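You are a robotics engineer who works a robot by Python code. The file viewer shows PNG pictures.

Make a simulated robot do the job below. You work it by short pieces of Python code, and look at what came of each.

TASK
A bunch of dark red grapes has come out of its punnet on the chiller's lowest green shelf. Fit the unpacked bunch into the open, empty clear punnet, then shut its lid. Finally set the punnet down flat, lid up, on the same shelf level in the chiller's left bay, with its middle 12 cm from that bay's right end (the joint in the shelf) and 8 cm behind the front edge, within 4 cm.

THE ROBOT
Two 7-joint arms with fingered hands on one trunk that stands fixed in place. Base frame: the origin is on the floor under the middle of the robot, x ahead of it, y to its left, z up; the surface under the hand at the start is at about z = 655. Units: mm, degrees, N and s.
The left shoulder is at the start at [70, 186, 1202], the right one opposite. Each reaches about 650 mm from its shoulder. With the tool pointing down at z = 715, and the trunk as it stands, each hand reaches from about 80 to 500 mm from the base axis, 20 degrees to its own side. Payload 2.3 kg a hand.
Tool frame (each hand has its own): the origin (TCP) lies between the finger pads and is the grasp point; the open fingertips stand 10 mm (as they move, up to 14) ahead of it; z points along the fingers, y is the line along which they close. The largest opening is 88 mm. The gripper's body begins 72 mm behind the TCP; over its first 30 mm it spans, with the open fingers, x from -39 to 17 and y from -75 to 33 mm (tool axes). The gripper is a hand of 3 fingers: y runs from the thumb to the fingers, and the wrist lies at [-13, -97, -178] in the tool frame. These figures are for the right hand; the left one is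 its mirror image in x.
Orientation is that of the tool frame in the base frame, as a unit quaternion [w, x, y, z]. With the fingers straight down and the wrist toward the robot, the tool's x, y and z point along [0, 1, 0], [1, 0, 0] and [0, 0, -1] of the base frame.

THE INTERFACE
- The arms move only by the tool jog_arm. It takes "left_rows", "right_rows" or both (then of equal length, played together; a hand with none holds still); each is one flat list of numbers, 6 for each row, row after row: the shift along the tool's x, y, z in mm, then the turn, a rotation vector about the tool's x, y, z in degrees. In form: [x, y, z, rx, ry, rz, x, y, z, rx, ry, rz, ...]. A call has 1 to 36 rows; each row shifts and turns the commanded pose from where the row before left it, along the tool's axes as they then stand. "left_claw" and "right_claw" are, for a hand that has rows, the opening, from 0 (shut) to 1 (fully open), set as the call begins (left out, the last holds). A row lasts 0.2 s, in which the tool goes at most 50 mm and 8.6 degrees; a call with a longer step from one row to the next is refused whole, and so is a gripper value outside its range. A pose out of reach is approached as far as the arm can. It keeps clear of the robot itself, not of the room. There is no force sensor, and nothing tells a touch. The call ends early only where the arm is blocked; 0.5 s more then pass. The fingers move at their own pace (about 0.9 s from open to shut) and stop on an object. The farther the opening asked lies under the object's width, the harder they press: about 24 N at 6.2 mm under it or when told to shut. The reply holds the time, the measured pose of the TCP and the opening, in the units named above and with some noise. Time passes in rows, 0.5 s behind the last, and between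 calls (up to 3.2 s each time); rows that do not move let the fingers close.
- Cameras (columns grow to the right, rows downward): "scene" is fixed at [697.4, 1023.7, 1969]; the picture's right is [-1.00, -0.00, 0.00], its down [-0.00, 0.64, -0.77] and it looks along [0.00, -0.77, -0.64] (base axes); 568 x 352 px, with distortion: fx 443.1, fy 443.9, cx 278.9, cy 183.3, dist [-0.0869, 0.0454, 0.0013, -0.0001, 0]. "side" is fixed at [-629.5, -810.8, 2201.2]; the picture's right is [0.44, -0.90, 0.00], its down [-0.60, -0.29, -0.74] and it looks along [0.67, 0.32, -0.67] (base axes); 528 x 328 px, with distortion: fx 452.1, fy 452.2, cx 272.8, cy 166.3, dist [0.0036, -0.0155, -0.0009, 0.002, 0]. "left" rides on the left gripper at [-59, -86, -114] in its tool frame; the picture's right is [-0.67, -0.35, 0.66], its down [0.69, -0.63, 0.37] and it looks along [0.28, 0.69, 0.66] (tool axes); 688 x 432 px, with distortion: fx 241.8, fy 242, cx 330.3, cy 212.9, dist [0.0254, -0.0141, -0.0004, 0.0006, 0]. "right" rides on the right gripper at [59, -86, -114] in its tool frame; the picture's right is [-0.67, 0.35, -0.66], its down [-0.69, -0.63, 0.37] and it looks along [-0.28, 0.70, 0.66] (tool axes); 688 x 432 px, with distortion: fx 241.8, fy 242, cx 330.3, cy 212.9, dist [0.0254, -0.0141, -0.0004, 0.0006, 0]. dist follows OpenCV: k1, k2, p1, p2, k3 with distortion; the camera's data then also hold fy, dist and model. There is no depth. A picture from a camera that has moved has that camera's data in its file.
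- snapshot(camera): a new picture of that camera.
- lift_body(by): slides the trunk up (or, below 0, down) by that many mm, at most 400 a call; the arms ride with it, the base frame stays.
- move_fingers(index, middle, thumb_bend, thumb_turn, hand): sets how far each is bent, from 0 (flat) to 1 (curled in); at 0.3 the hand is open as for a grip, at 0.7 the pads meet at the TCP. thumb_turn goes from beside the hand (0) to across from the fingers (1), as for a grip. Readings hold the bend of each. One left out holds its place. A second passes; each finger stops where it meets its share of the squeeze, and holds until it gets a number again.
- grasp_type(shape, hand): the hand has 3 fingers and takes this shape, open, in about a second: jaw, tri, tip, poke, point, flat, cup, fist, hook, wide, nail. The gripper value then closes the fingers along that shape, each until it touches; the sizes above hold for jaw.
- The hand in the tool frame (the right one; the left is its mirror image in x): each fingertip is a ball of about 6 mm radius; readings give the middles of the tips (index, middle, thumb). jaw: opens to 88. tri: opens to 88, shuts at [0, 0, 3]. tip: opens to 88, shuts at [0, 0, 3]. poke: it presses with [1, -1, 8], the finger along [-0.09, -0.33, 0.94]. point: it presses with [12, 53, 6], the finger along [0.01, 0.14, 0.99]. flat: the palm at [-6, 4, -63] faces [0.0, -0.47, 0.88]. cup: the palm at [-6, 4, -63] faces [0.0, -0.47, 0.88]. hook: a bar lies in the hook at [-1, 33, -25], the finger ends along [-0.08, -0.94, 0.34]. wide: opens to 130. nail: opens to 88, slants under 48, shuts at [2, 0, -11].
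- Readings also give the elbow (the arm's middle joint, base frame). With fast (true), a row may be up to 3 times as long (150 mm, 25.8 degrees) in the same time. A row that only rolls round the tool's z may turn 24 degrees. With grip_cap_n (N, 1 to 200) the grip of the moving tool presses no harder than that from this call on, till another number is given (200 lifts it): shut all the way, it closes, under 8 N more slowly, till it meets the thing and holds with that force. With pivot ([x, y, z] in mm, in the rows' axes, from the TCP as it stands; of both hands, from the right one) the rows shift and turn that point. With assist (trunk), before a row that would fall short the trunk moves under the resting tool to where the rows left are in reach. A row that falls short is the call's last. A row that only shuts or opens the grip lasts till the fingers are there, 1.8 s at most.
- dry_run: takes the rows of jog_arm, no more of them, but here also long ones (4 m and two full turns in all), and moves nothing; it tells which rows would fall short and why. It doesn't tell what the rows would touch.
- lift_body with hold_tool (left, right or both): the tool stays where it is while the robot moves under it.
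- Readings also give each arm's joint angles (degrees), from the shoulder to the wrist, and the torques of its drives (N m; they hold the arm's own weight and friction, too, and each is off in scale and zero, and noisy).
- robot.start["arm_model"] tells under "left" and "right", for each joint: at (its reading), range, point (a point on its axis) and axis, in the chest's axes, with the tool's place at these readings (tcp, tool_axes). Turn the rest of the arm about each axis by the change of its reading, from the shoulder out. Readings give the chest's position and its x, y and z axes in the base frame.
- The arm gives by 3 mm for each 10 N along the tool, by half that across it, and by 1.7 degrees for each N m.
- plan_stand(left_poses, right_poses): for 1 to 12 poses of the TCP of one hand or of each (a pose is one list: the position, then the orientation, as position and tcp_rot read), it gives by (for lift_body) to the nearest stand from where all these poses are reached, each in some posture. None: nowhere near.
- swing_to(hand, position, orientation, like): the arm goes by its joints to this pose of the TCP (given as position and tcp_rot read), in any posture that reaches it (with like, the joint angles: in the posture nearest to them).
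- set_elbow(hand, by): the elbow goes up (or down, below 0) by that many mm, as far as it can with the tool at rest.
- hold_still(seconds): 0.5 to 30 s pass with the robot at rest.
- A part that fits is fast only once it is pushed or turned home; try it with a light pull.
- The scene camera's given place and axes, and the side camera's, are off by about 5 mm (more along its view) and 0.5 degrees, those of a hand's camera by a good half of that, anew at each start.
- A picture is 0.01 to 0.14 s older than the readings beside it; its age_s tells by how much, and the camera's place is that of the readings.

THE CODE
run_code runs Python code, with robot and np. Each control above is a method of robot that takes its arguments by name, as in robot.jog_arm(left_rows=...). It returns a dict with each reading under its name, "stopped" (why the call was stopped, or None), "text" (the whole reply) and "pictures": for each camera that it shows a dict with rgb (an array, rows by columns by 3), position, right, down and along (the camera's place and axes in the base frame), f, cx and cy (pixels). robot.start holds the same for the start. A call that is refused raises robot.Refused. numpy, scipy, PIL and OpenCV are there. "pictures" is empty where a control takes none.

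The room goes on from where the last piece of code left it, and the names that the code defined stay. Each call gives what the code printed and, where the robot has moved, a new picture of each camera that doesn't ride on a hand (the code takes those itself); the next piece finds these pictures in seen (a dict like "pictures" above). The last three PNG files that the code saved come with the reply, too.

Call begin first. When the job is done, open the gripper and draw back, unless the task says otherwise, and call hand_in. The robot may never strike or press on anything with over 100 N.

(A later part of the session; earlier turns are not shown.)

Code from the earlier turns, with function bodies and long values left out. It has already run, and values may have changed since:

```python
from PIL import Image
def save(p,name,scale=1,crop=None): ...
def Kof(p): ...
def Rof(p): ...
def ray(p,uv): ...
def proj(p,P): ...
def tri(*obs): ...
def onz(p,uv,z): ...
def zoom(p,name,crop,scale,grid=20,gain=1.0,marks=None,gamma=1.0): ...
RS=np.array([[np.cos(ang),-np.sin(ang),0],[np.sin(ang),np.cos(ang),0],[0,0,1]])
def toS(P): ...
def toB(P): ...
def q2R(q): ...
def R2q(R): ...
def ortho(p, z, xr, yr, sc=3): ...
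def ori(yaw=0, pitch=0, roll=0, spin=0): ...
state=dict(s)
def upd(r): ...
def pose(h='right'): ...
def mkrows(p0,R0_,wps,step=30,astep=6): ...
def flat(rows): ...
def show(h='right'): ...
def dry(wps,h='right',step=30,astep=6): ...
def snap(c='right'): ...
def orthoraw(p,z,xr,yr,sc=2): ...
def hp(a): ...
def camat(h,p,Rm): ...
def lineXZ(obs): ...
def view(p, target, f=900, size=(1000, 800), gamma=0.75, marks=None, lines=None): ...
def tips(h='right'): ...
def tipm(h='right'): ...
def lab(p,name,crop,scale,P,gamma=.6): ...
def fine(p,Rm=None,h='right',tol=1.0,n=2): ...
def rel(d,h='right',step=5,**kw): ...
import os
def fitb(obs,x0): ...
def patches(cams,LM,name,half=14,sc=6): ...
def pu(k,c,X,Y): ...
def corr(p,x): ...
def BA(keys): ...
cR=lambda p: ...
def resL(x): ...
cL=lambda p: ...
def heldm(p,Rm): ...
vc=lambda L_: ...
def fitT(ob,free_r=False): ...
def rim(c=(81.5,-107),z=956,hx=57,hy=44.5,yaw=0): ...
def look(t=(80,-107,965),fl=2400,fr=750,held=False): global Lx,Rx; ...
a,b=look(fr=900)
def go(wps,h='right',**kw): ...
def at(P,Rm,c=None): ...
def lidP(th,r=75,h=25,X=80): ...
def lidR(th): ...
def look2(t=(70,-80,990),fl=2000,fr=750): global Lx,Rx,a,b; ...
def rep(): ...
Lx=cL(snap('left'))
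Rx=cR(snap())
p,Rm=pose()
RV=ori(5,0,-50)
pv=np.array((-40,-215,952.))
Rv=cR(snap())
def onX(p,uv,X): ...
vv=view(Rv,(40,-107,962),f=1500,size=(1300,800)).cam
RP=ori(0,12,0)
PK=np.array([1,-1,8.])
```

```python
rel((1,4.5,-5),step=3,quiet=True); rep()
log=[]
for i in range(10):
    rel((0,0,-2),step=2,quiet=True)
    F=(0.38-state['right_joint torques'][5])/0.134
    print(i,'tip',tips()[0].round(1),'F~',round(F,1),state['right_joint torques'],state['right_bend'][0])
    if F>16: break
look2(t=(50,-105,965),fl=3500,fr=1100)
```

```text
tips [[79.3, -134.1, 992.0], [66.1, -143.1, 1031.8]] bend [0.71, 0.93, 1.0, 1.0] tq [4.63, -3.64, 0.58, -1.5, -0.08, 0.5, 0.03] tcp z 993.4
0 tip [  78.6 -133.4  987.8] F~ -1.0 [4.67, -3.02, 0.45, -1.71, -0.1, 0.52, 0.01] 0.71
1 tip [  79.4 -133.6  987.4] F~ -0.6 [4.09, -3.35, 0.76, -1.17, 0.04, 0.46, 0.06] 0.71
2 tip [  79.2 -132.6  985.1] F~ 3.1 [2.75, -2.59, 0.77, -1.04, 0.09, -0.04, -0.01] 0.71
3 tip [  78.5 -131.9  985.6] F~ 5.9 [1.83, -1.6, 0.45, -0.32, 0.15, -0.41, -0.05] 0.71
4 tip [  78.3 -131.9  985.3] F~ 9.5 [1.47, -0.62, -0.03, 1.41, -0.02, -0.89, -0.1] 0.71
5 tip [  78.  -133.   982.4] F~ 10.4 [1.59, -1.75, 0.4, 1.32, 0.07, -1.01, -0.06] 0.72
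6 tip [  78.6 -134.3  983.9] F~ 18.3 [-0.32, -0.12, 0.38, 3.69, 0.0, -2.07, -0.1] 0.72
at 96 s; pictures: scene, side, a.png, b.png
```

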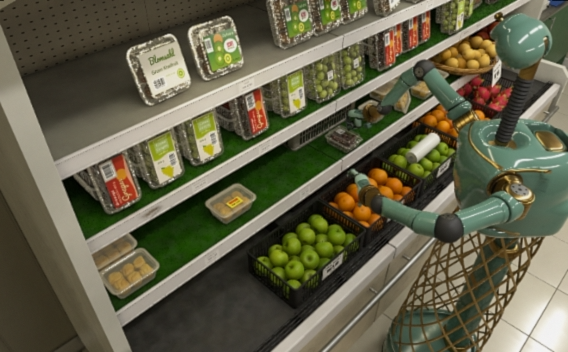

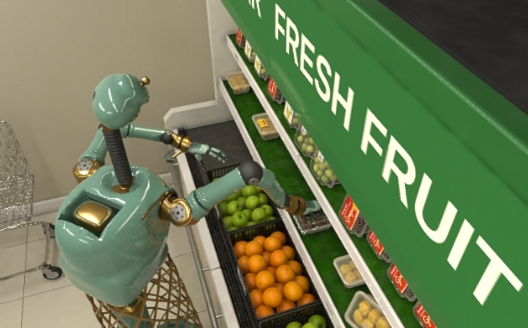

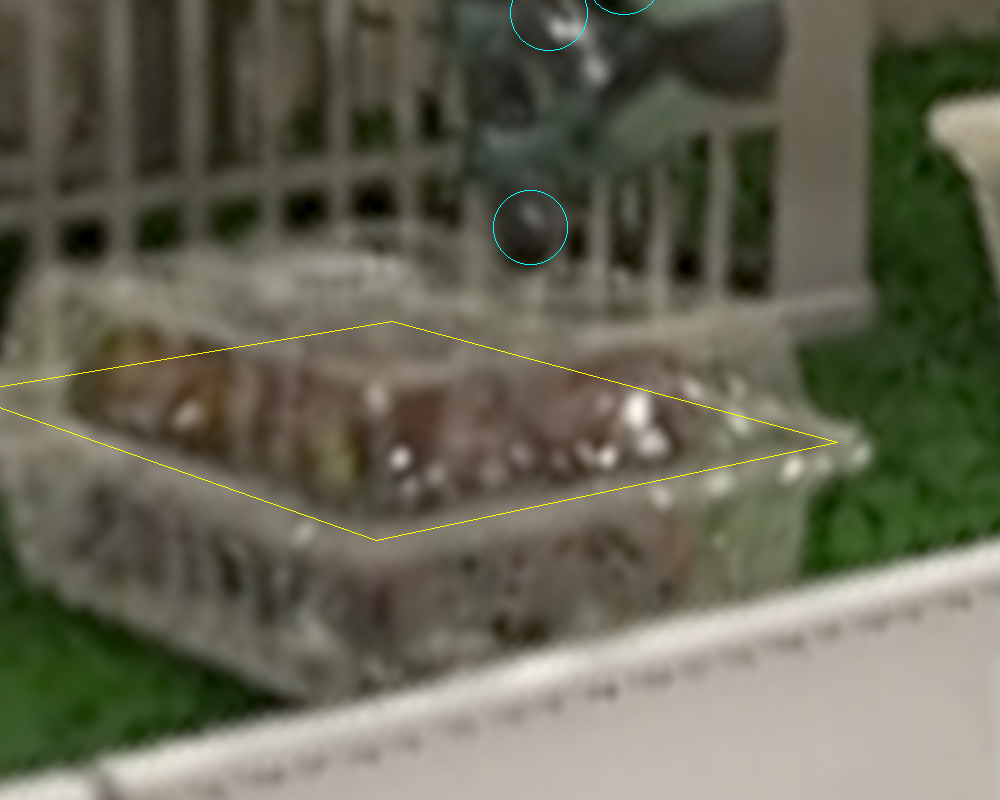

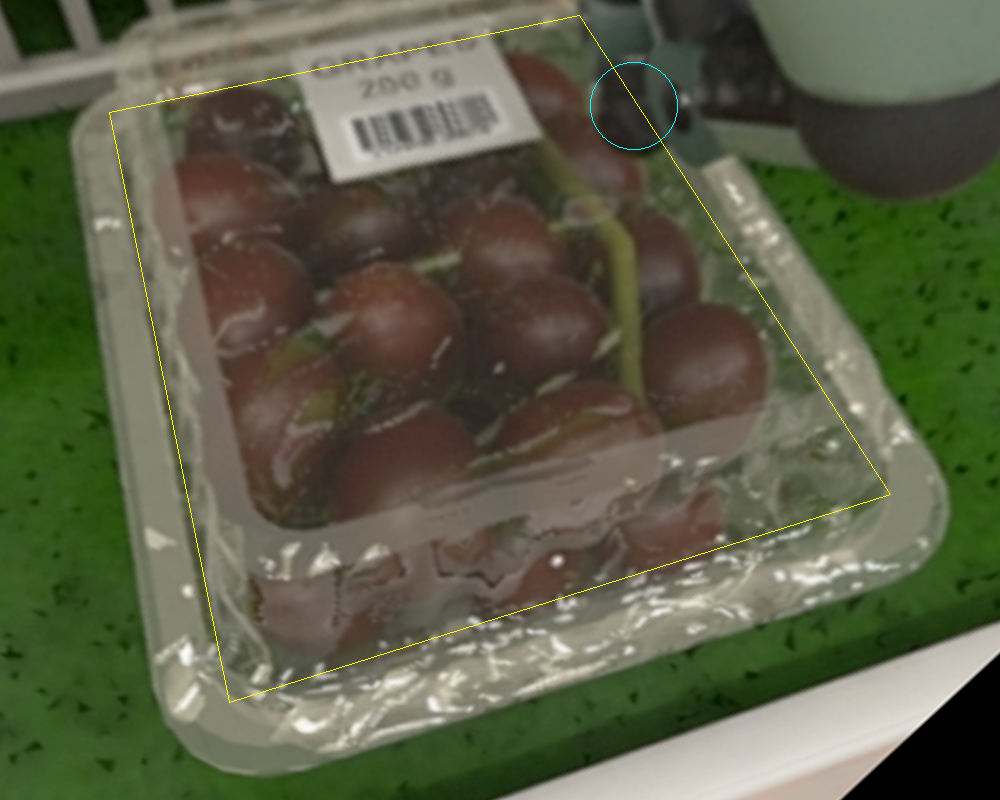

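```python
rel((0,0,30),step=4,quiet=True); rep()
go([((0,-150,1020),RP)],step=15,quiet=True)
RV=ori(20,0,-50); pv=np.array((-35,-195,950.))
print(toS(camat('right',pv,RV)['position']), proj(camat('right',pv,RV),toB([[17,-52,957],[17,-160,957],[80,-80,976]])))
go([((-40,-190,1005),RV),(pv,RV)],step=15,astep=5)
Rv2=cR(snap()); v2=view(Rv2,(40,-107,962),f=1500,size=(1300,800),gamma=.8); v2.save('a.png')
```

```text
tips [[78.3, -133.2, 1005.7], [65.7, -142.4, 1047.0]] bend [0.71, 0.93, 1.0, 1.0] tq [4.23, -2.99, 0.31, -1.9, -0.09, 0.39, -0.01] tcp z 1008.6
[-158.7 -106.7  978.1] [[408.32677571   8.301195  ]
 [362.34692473 188.00149403]
 [422.13462902  83.90505024]]
right t 103.1 pos [ -34.3 -196.8  950.3] z [ 0.265 -0.719 -0.643] y [ 0.937  0.349 -0.004] w 0.1 elbow [-193.   -22.8 1269.7] wrist [-169. -111. 1075.] q [112.1, 4.4, -27.7, 128.2, 33.6, 52.1, -30.8] chest z 1201.5 stopped None
at 103 s; pictures: scene, side, a.png
```

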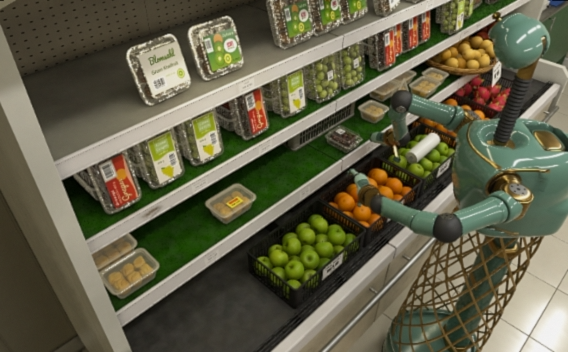

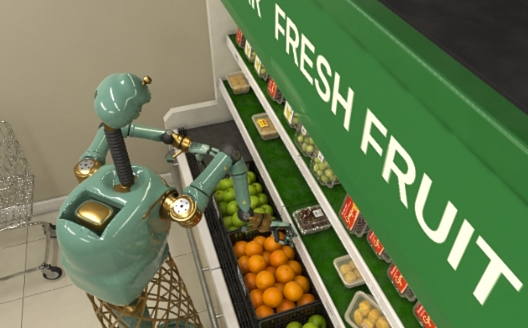

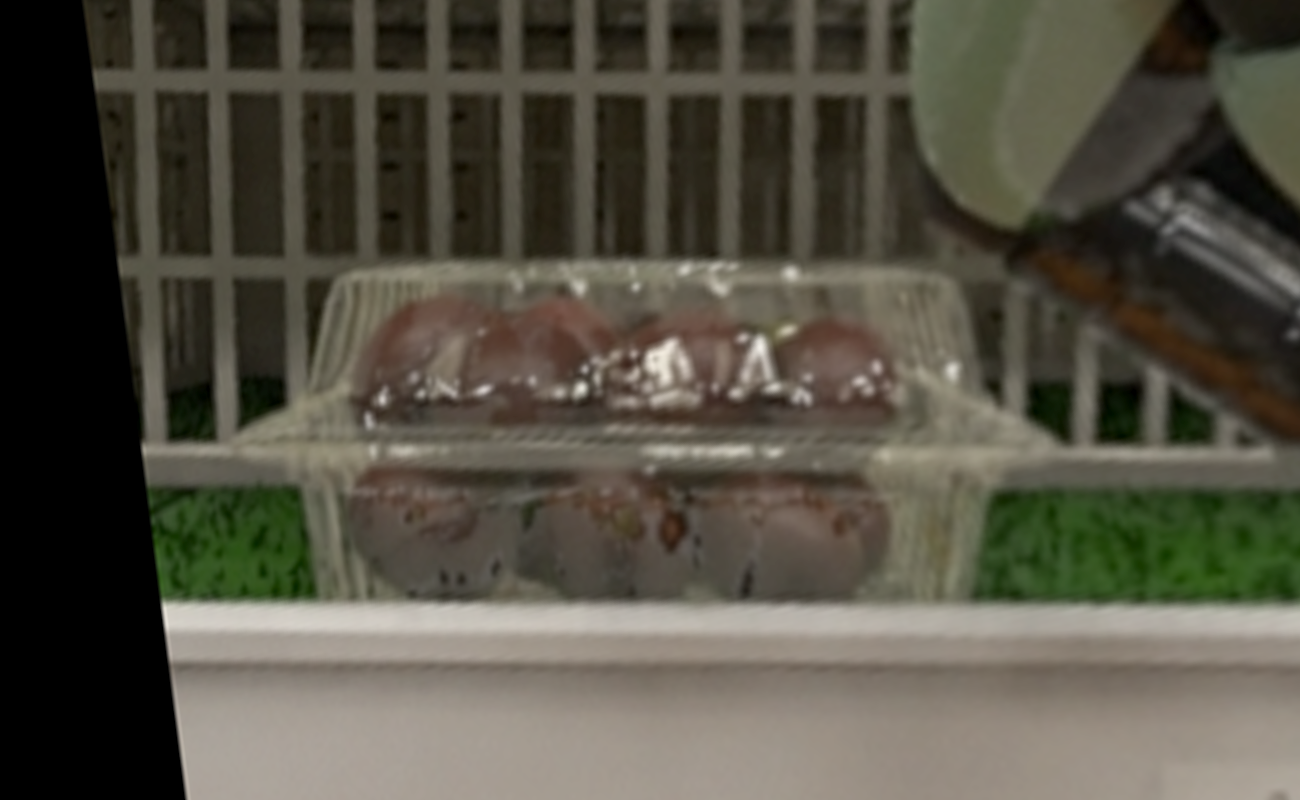

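```python
for n,uv,X in [('right',(1063,450),24),('left',(228,447),24),('top',(650,272),34)]: print(n,onX(v2.cam,uv,X))
RW=ori(90,0,-28)
go([((-35,-190,1010),ori(20,0,-40)),((10,-150,1020),ori(60,0,-32)),((30,-107,1020),RW)],step=15,astep=5)
r=upd(robot.grasp_type(shape='wide',hand='right')); print(state['right_fingertips'],state['right_bend'],state['right_gripper_width'])
r=upd(robot.jog_arm(right_rows=[0]*6*3,right_claw=1.0)); print(state['right_fingertips'],state['right_bend'],state['right_gripper_width'])
go([((-175,40,1030),ori(-22,33))],'left')
go([((80,-106,1005),RW)],step=12); print(tips().round(1))
look2(t=(70,-107,990),fl=1800,fr=600)
```

```text
right [  24.  -158.2  957.5]
left [ 24.  -54.7 957.9]
top [  34.  -107.   979.3]
right t 107.7 pos [  29.3 -109.1 1019.6] z [ 0.467  0.    -0.884] y [0.003 1.    0.002] w 0.1 elbow [-191.  -200.4 1344.8] wrist [ -43. -206. 1183.] q [151.8, 38.5, -41.5, 98.6, -109.7, 38.1, 12.3] chest z 1202.5 stopped None
[[4.0, 66.6, -7.5], [-9.8, 66.3, -7.8], [-0.5, -67.6, -9.4]] [0.14, 0.19, 0.01, 1.0] 117.1
[[4.4, 70.5, -12.2], [-8.9, 71.1, -11.6], [0.3, -69.8, -13.3]] [0.13, 0.15, 0.0, 1.0] 129.4
left t 111.2 pos [-177.2   39.7 1032.1] z [ 0.507 -0.207 -0.837] y [ 0.777 -0.311  0.547] w 87.8 elbow [-473.9  268.4 1193.4] wrist [-338.  119. 1128.] q [91.1, 7.8, 71.3, 108.3, 3.4, 32.3, -87.0] chest z 1198.0 stopped None
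right t 112.7 pos [  76.8 -105.7 1006.8] z [ 0.497 -0.008 -0.868] y [ 0.008  1.    -0.005] w 129.4 elbow [-165.3 -180.8 1300.2] wrist [-1.000e+00 -2.010e+02  1.168e+03] q [135.3, 41.5, -33.6, 77.4, -111.8, 43.0, 22.1] chest z 1198.4 stopped None
[[  67.5  -35.  1014.9]
 [  79.3  -34.5 1020.9]
 [  69.3 -175.3 1018.5]]
at 113 s; pictures: scene, side, a.png, b.png
```

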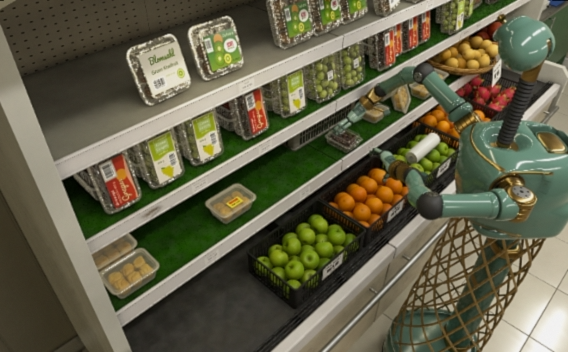

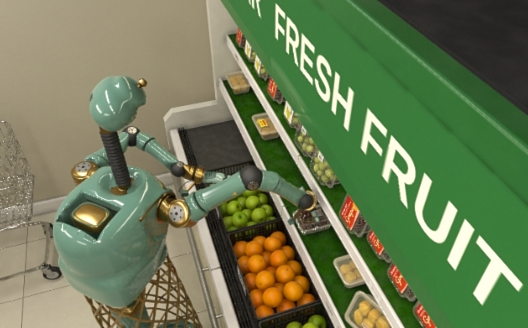

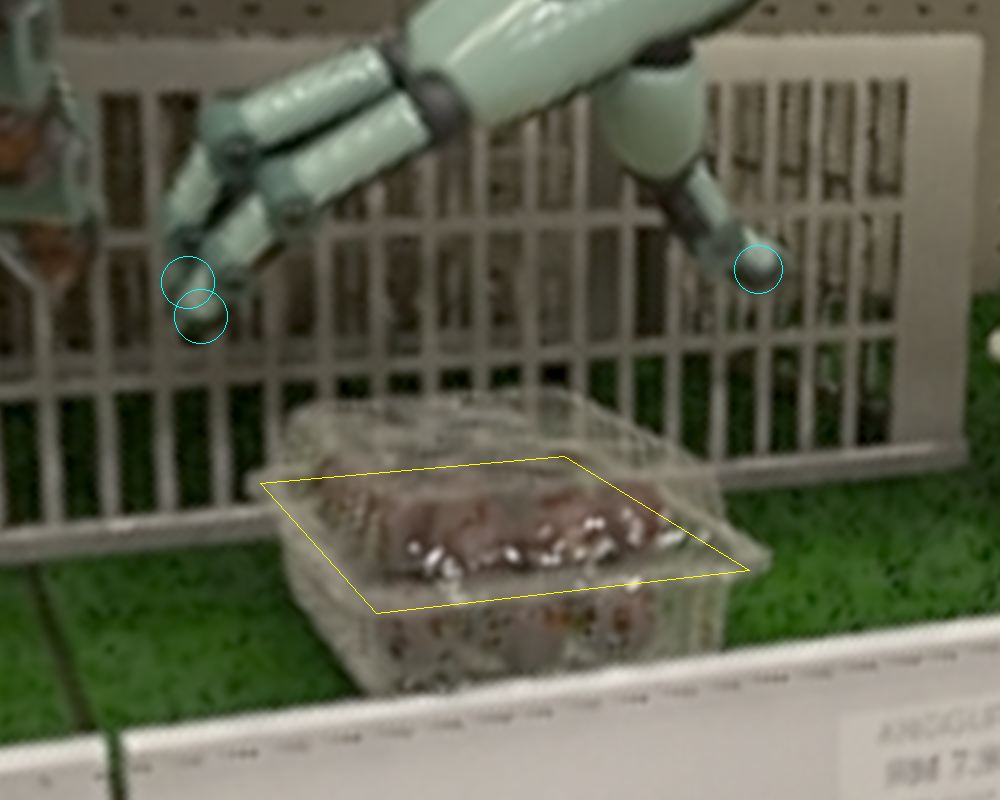

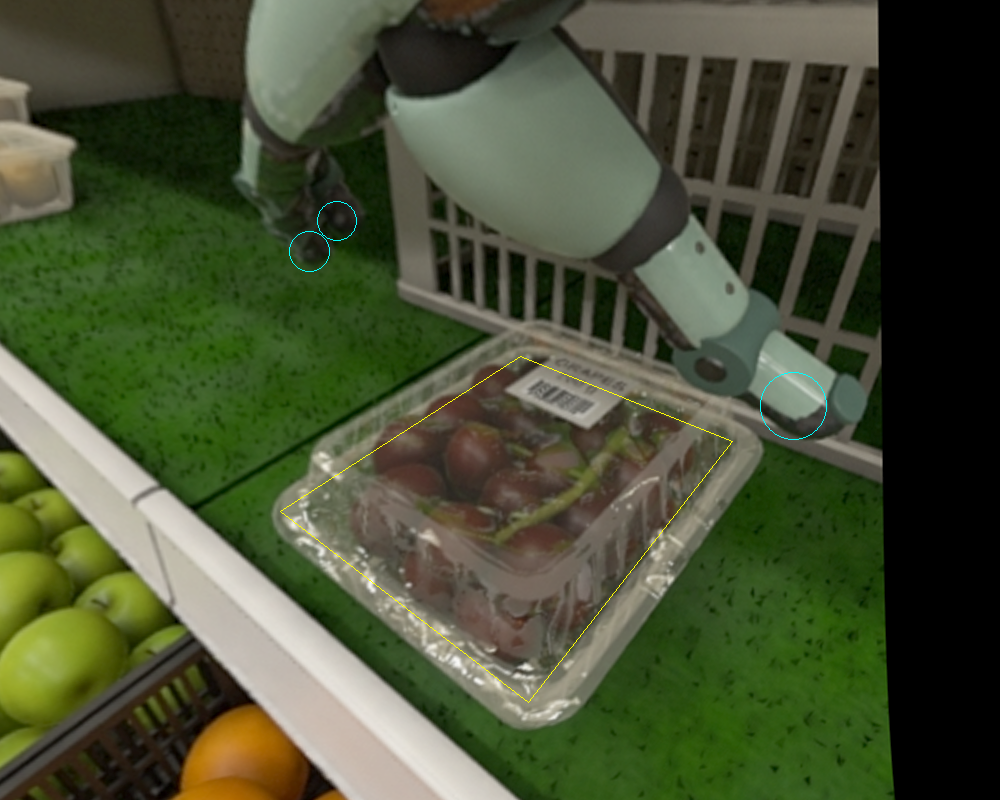

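```python
print(state['right_joint torques'])
view(Lx,(30,-170,1100),f=1500,lines=[[(59,-400,1128),(59,100,1128)]]).save('a.png')
rel((-6,0,-12),step=4); print(state['right_joint torques'])
```

```text
[4.41, -3.63, 0.7, -4.55, 0.63, -0.02, 0.28]
right t 114.1 pos [  74.8 -103.4  993. ] z [ 0.47  -0.001 -0.883] y [-0.004  1.    -0.003] w 129.4 elbow [-164.1 -182.4 1297.4] wrist [   3. -200. 1157.] q [135.1, 42.1, -33.5, 79.2, -111.6, 43.2, 20.6] chest z 1197.6 stopped None
[4.09, -3.03, 0.68, -2.07, 0.23, 0.34, 0.07]
at 114 s; pictures: scene, side, a.png
```

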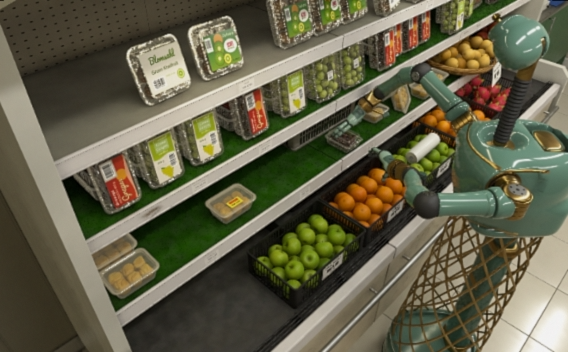

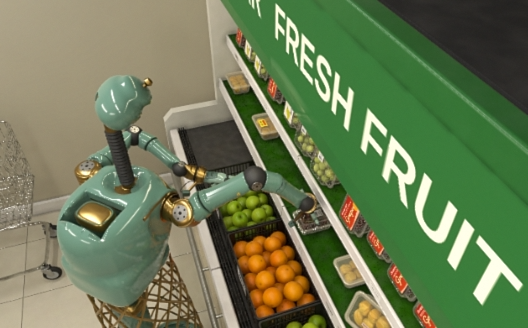

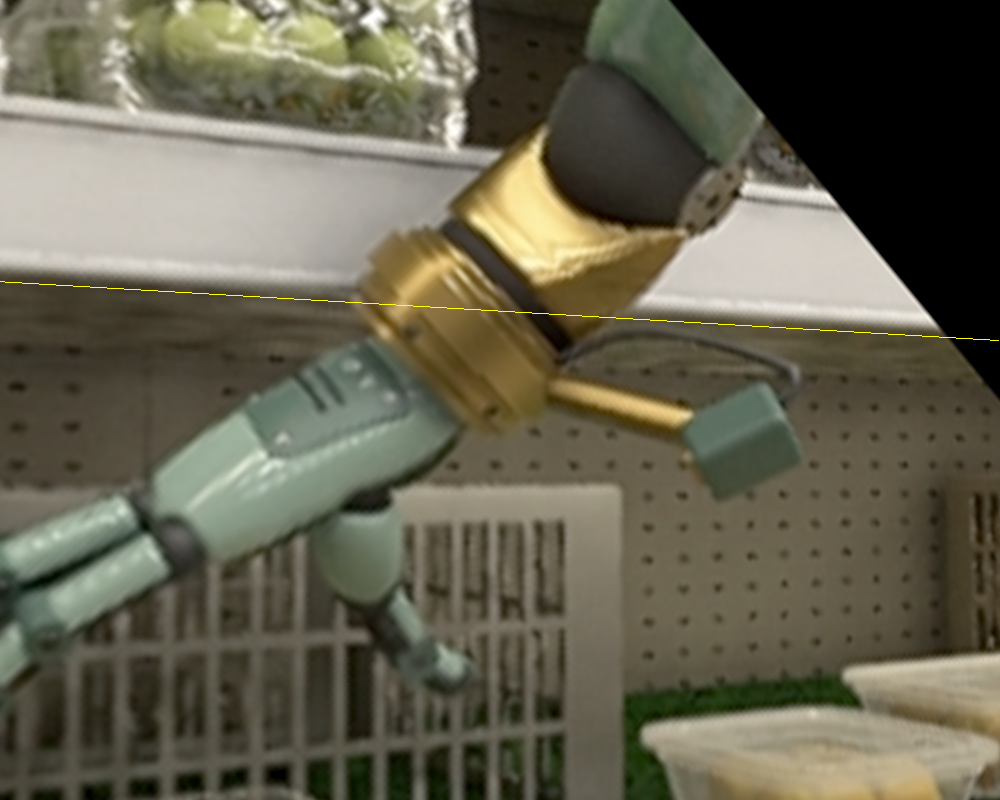

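```python
go([((76,-106.5,975),RW),((85,-106.5,958),RW)],step=6); print(state['right_joint torques'])
r=upd(robot.jog_arm(right_rows=[0]*6*3,right_claw=0.9,grip_cap_n=6)); fine((86,-106.5,953),RW); show(); print(state['right_fingertips'],tips().round(1),state['right_joint torques'])
def look3(t=(80,-107,968),fl=2800,fr=650):
    global Lx,Rx,a,b
    Lx=cL(snap('left')); Rx=cR(snap()); a=view(Lx,t,f=fl,marks=tipm());a.save('a.png'); b=view(Rx,t,f=fr);b.save('b.png')
look3()
```

```text
right t 116.2 pos [  85.6 -108.4  957.6] z [ 0.47  -0.001 -0.883] y [-0.004  1.    -0.003] w 129.4 elbow [-148.2 -188.  1265.3] wrist [  14. -205. 1121.] q [124.1, 46.5, -26.7, 71.1, -110.1, 43.7, 18.9] chest z 1197.6 stopped None
[4.66, -2.52, 0.5, -1.98, 0.3, 0.26, 0.02]
right t 119.2 pos [  87.3 -106.4  952.2] z [ 0.466 -0.    -0.885] y [-0.005  1.    -0.003] w 119.3 elbow [-144.8 -184.8 1263.3] wrist [  16. -203. 1116.] q [122.6, 46.3, -25.9, 70.1, -109.9, 43.9, 19.5] chest z 1197.6 stopped None
[[4.9, 63.8, -6.7], [-9.4, 65.1, -6.2], [0.0, -65.5, -8.4]] [[  79.5  -42.6  955.7]
 [  92.4  -41.2  961.9]
 [  83.7 -171.9  959.8]] [5.18, -2.56, 0.41, -1.46, 0.36, 0.31, -0.01]
at 119 s; pictures: scene, side, a.png, b.png
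```

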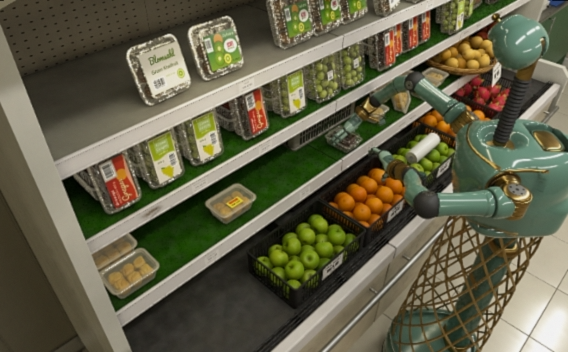

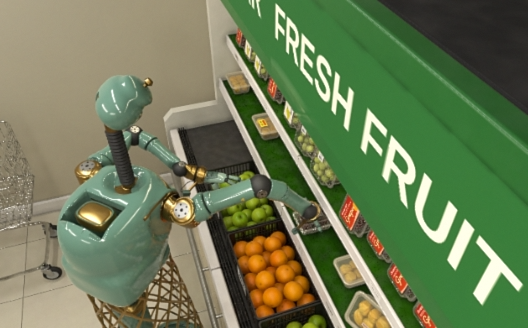

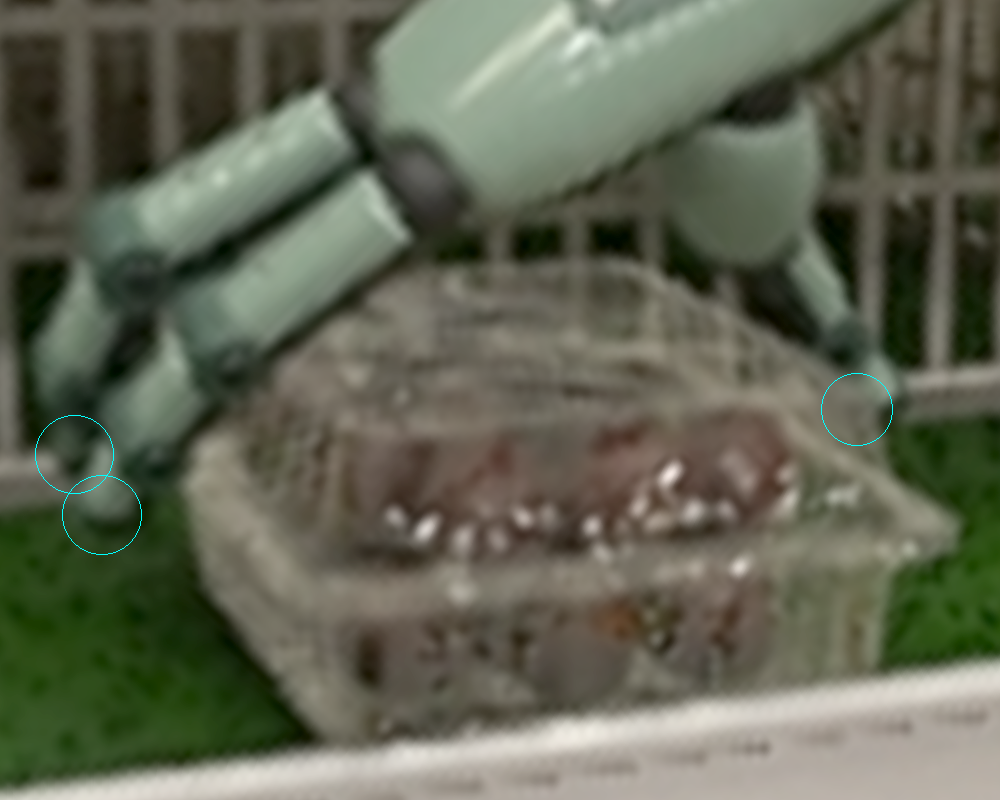

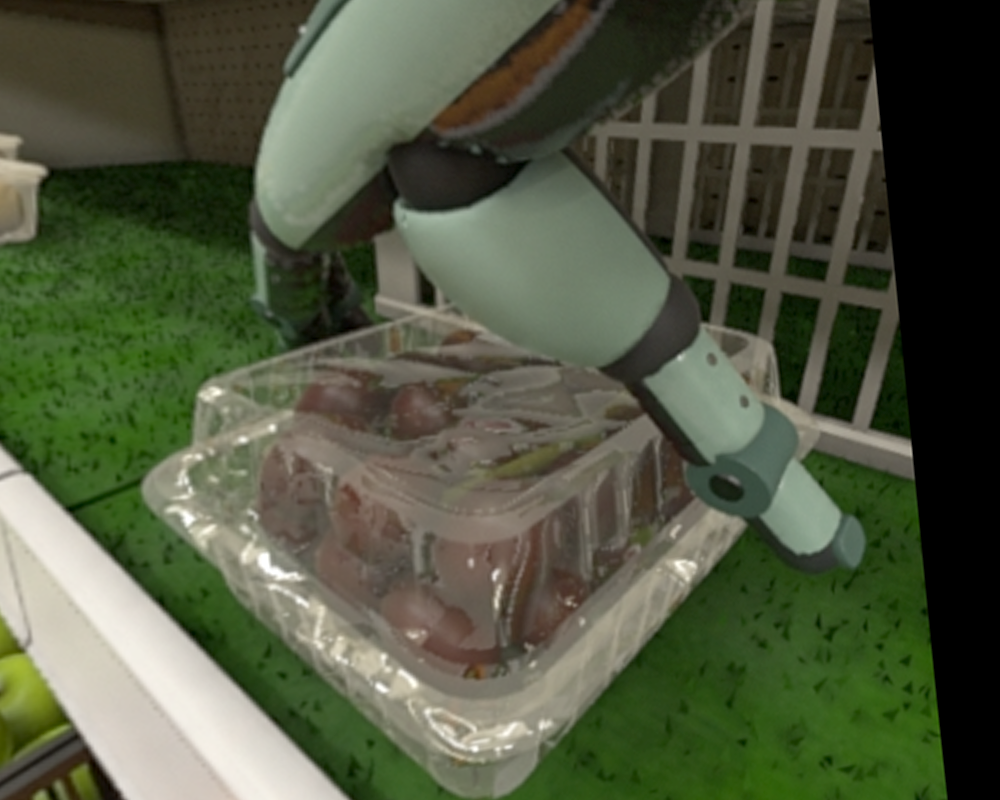

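```python
r=upd(robot.jog_arm(right_rows=[0]*6*7,right_claw=0.0,grip_cap_n=6)); show(); print(state['right_fingertips'],state['right_bend'],tips().round(1),state['right_joint torques'])
look3()
```

```text
right t 121.1 pos [  86.6 -105.8  954.1] z [ 0.464  0.003 -0.886] y [-0.004  1.     0.001] w 101.6 elbow [-146.8 -185.3 1262.4] wrist [  16. -203. 1118.] q [122.5, 46.5, -25.9, 69.8, -110.0, 44.4, 19.8] chest z 1199.0 stopped None
[[5.5, 53.1, 1.1], [-9.1, 51.8, 2.0], [0.4, -61.0, -4.2]] [0.28, 0.29, 0.0, 1.0] [[  82.   -52.7  950.6]
 [  95.4  -54.   956.6]
 [  84.5 -166.8  957.6]] [2.64, -1.18, -0.95, -1.45, -0.18, -0.34, 0.0]
at 121 s; pictures: scene, side, a.png, b.png
```

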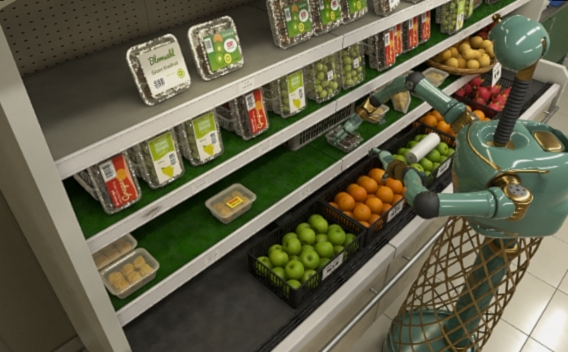

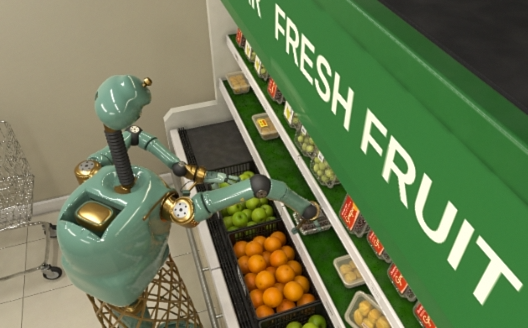

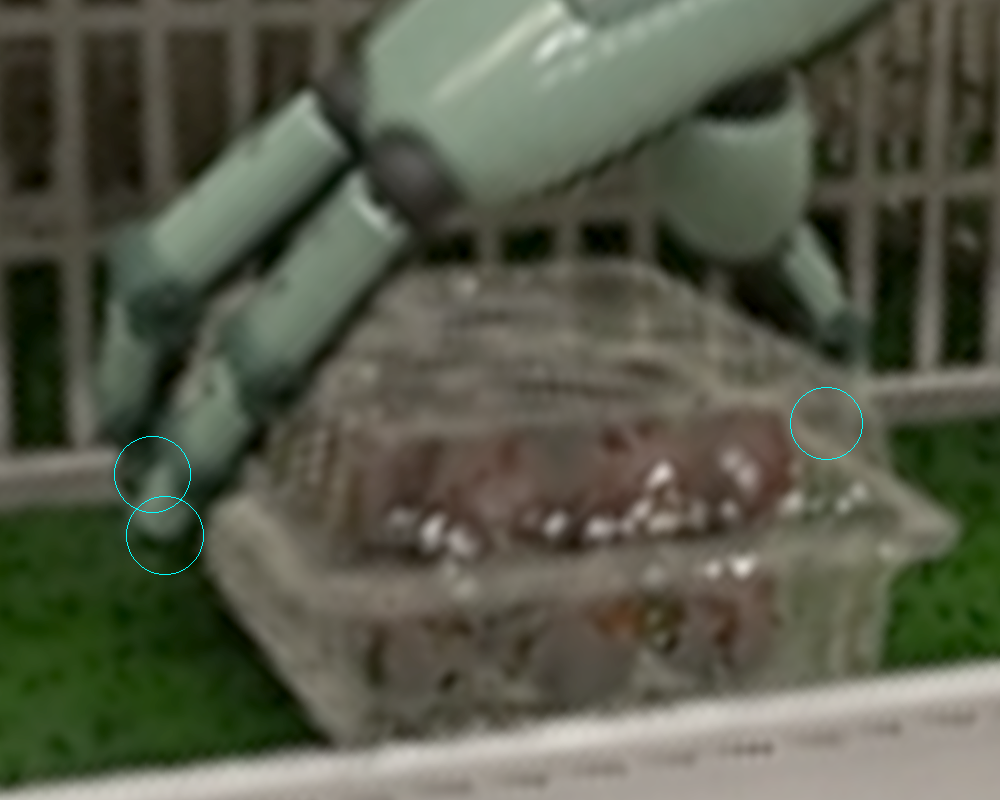

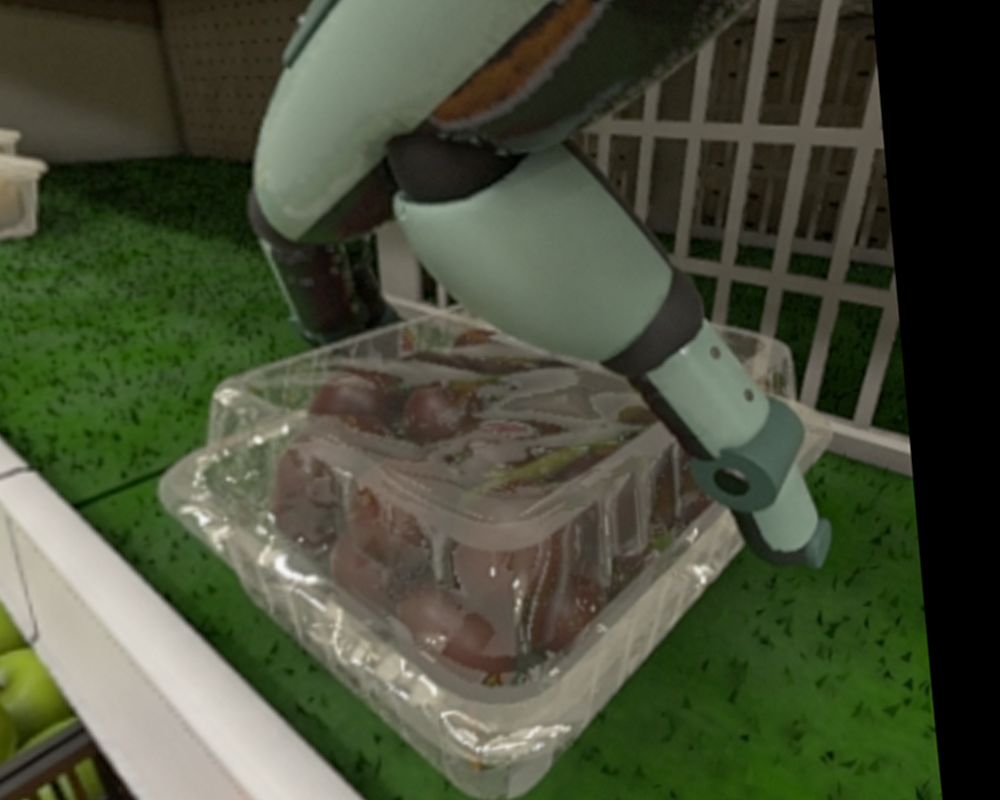

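```python
rel((0,0,4),step=1,claw=0.0,grip_cap_n=12); print(state['right_fingertips'],state['right_bend'],state['right_joint torques'])
rel((0,0,8),step=2); print(state['right_fingertips'],state['right_bend'],tips().round(1),state['right_joint torques'])
look3()
```

```text
right t 122.4 pos [  86.9 -105.   956. ] z [ 0.465 -0.003 -0.885] y [-0.004  1.    -0.005] w 95.4 elbow [-144.7 -183.  1264.6] wrist [  16. -201. 1120.] q [123.2, 45.8, -26.7, 70.2, -110.2, 44.2, 20.4] chest z 1198.8 stopped None
[[5.5, 50.2, 2.3], [-8.9, 49.3, 2.7], [0.9, -58.3, -3.6]] [0.31, 0.3, 0.0, 0.97] [4.72, -2.84, -0.2, -1.32, 0.24, 0.07, -0.03]
right t 123.6 pos [  86.9 -106.   967.4] z [ 0.465  0.002 -0.885] y [-0.007  1.    -0.002] w 91.7 elbow [-153.4 -182.3 1273.6] wrist [  16. -203. 1131.] q [126.0, 44.9, -28.7, 71.8, -110.4, 44.5, 20.7] chest z 1199.1 stopped None
[[5.2, 47.3, 3.8], [-8.9, 47.1, 3.7], [0.9, -58.3, -3.6]] [0.32, 0.33, 0.01, 0.96] [[  83.7  -58.7  961.5]
 [  96.1  -58.8  968.2]
 [  84.8 -164.3  970.3]] [5.38, -3.77, 0.58, -2.42, 0.43, 0.38, 0.04]
at 124 s; pictures: scene, side, a.png, b.png
```

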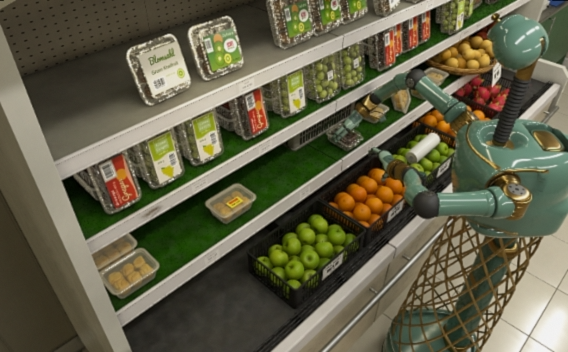

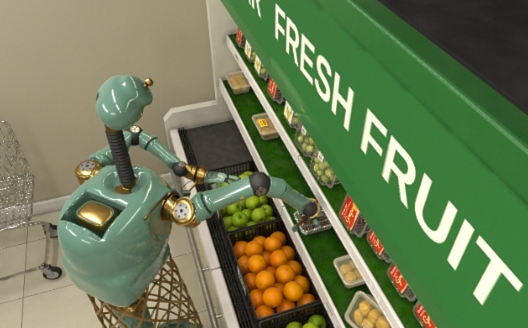

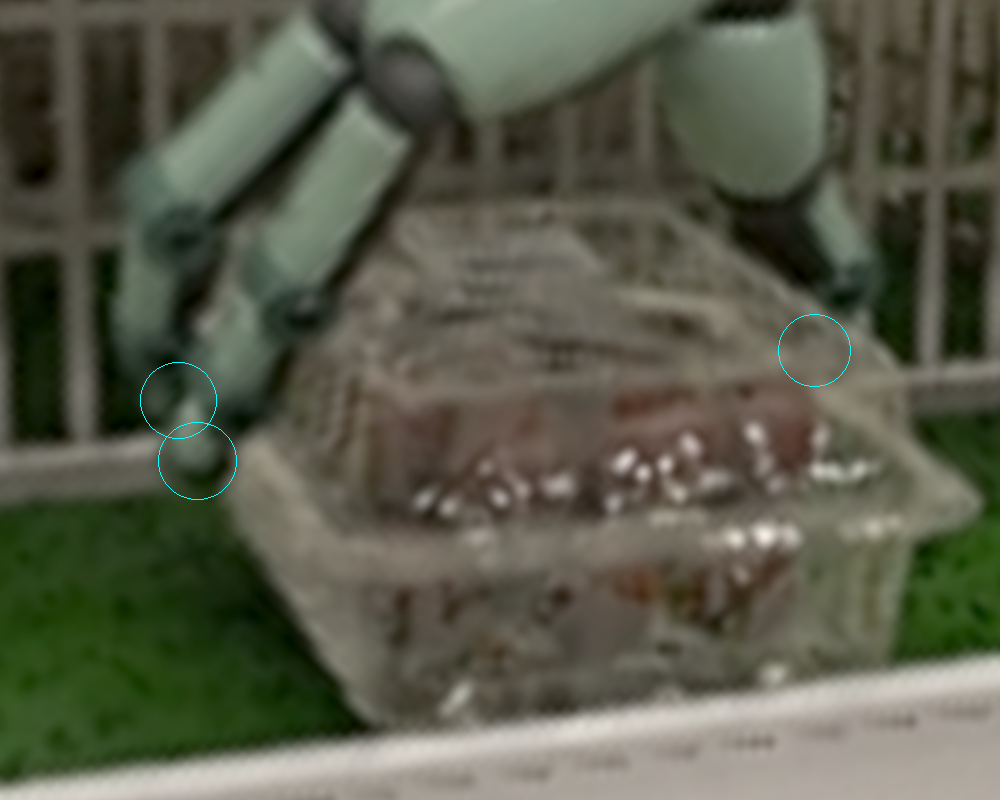

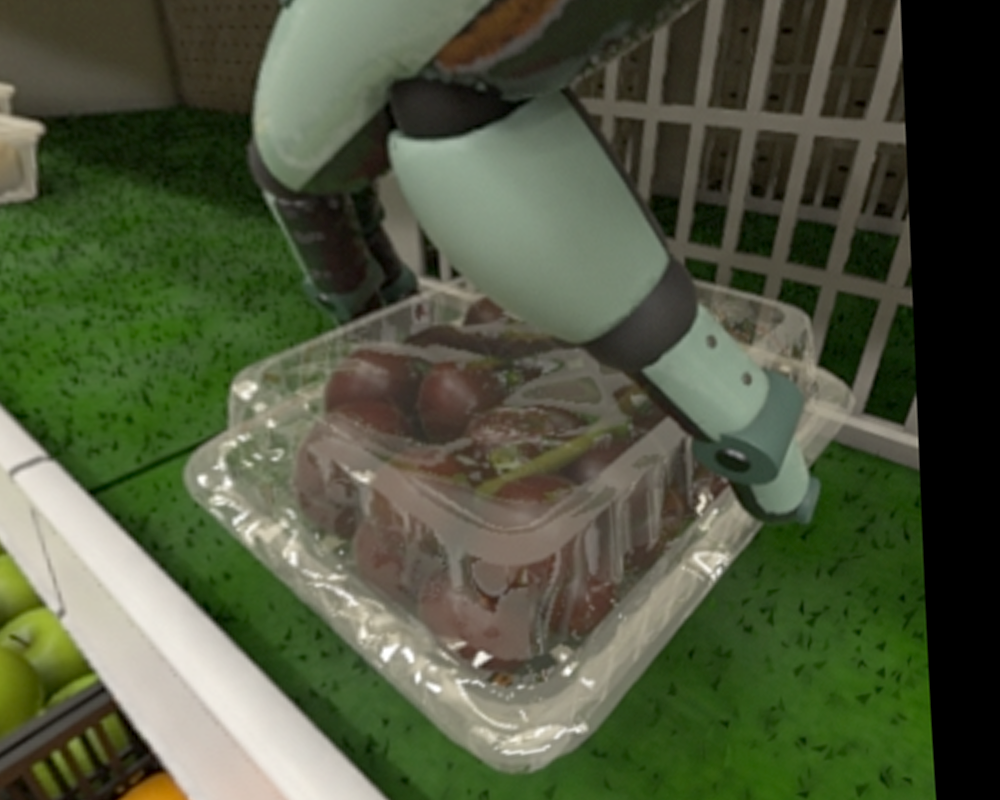

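```python
R_1=snap()
r=upd(robot.hold_still(seconds=2)); R_2=snap(); print(state['right_fingertips'],state['right_gripper_width'])
rel((0,0,6),step=2); R_3=snap(); print(state['right_fingertips'],state['right_bend'],state['right_joint torques'])
o=Image.new('RGB',(1500,900))
for i,pp in enumerate((R_1,R_2,R_3)):
    zoom(pp,'t.png',(150,50,400,432),2,gamma=.7); o.paste(Image.open('t.png'),(500*i,0))
os.remove('t.png'); look3(); o.save('c.png')
```

```text
[[5.3, 47.9, 2.6], [-8.9, 47.1, 3.7], [0.9, -58.3, -3.6]] 91.0
right t 126.6 pos [  86.7 -105.9  971.3] z [ 0.466  0.    -0.885] y [-0.006  1.    -0.003] w 91.0 elbow [-149.8 -180.8 1275.6] wrist [  16. -203. 1135.] q [127.4, 44.2, -29.8, 72.7, -110.6, 44.7, 21.2] chest z 1199.1 stopped None
[[5.3, 47.9, 2.6], [-8.9, 47.1, 3.7], [0.9, -58.3, -3.6]] [0.32, 0.32, 0.05, 0.96] [5.86, -3.66, 0.4, -2.05, 0.5, 0.29, -0.02]
at 127 s; pictures: scene, side, a.png, b.png, c.png
```

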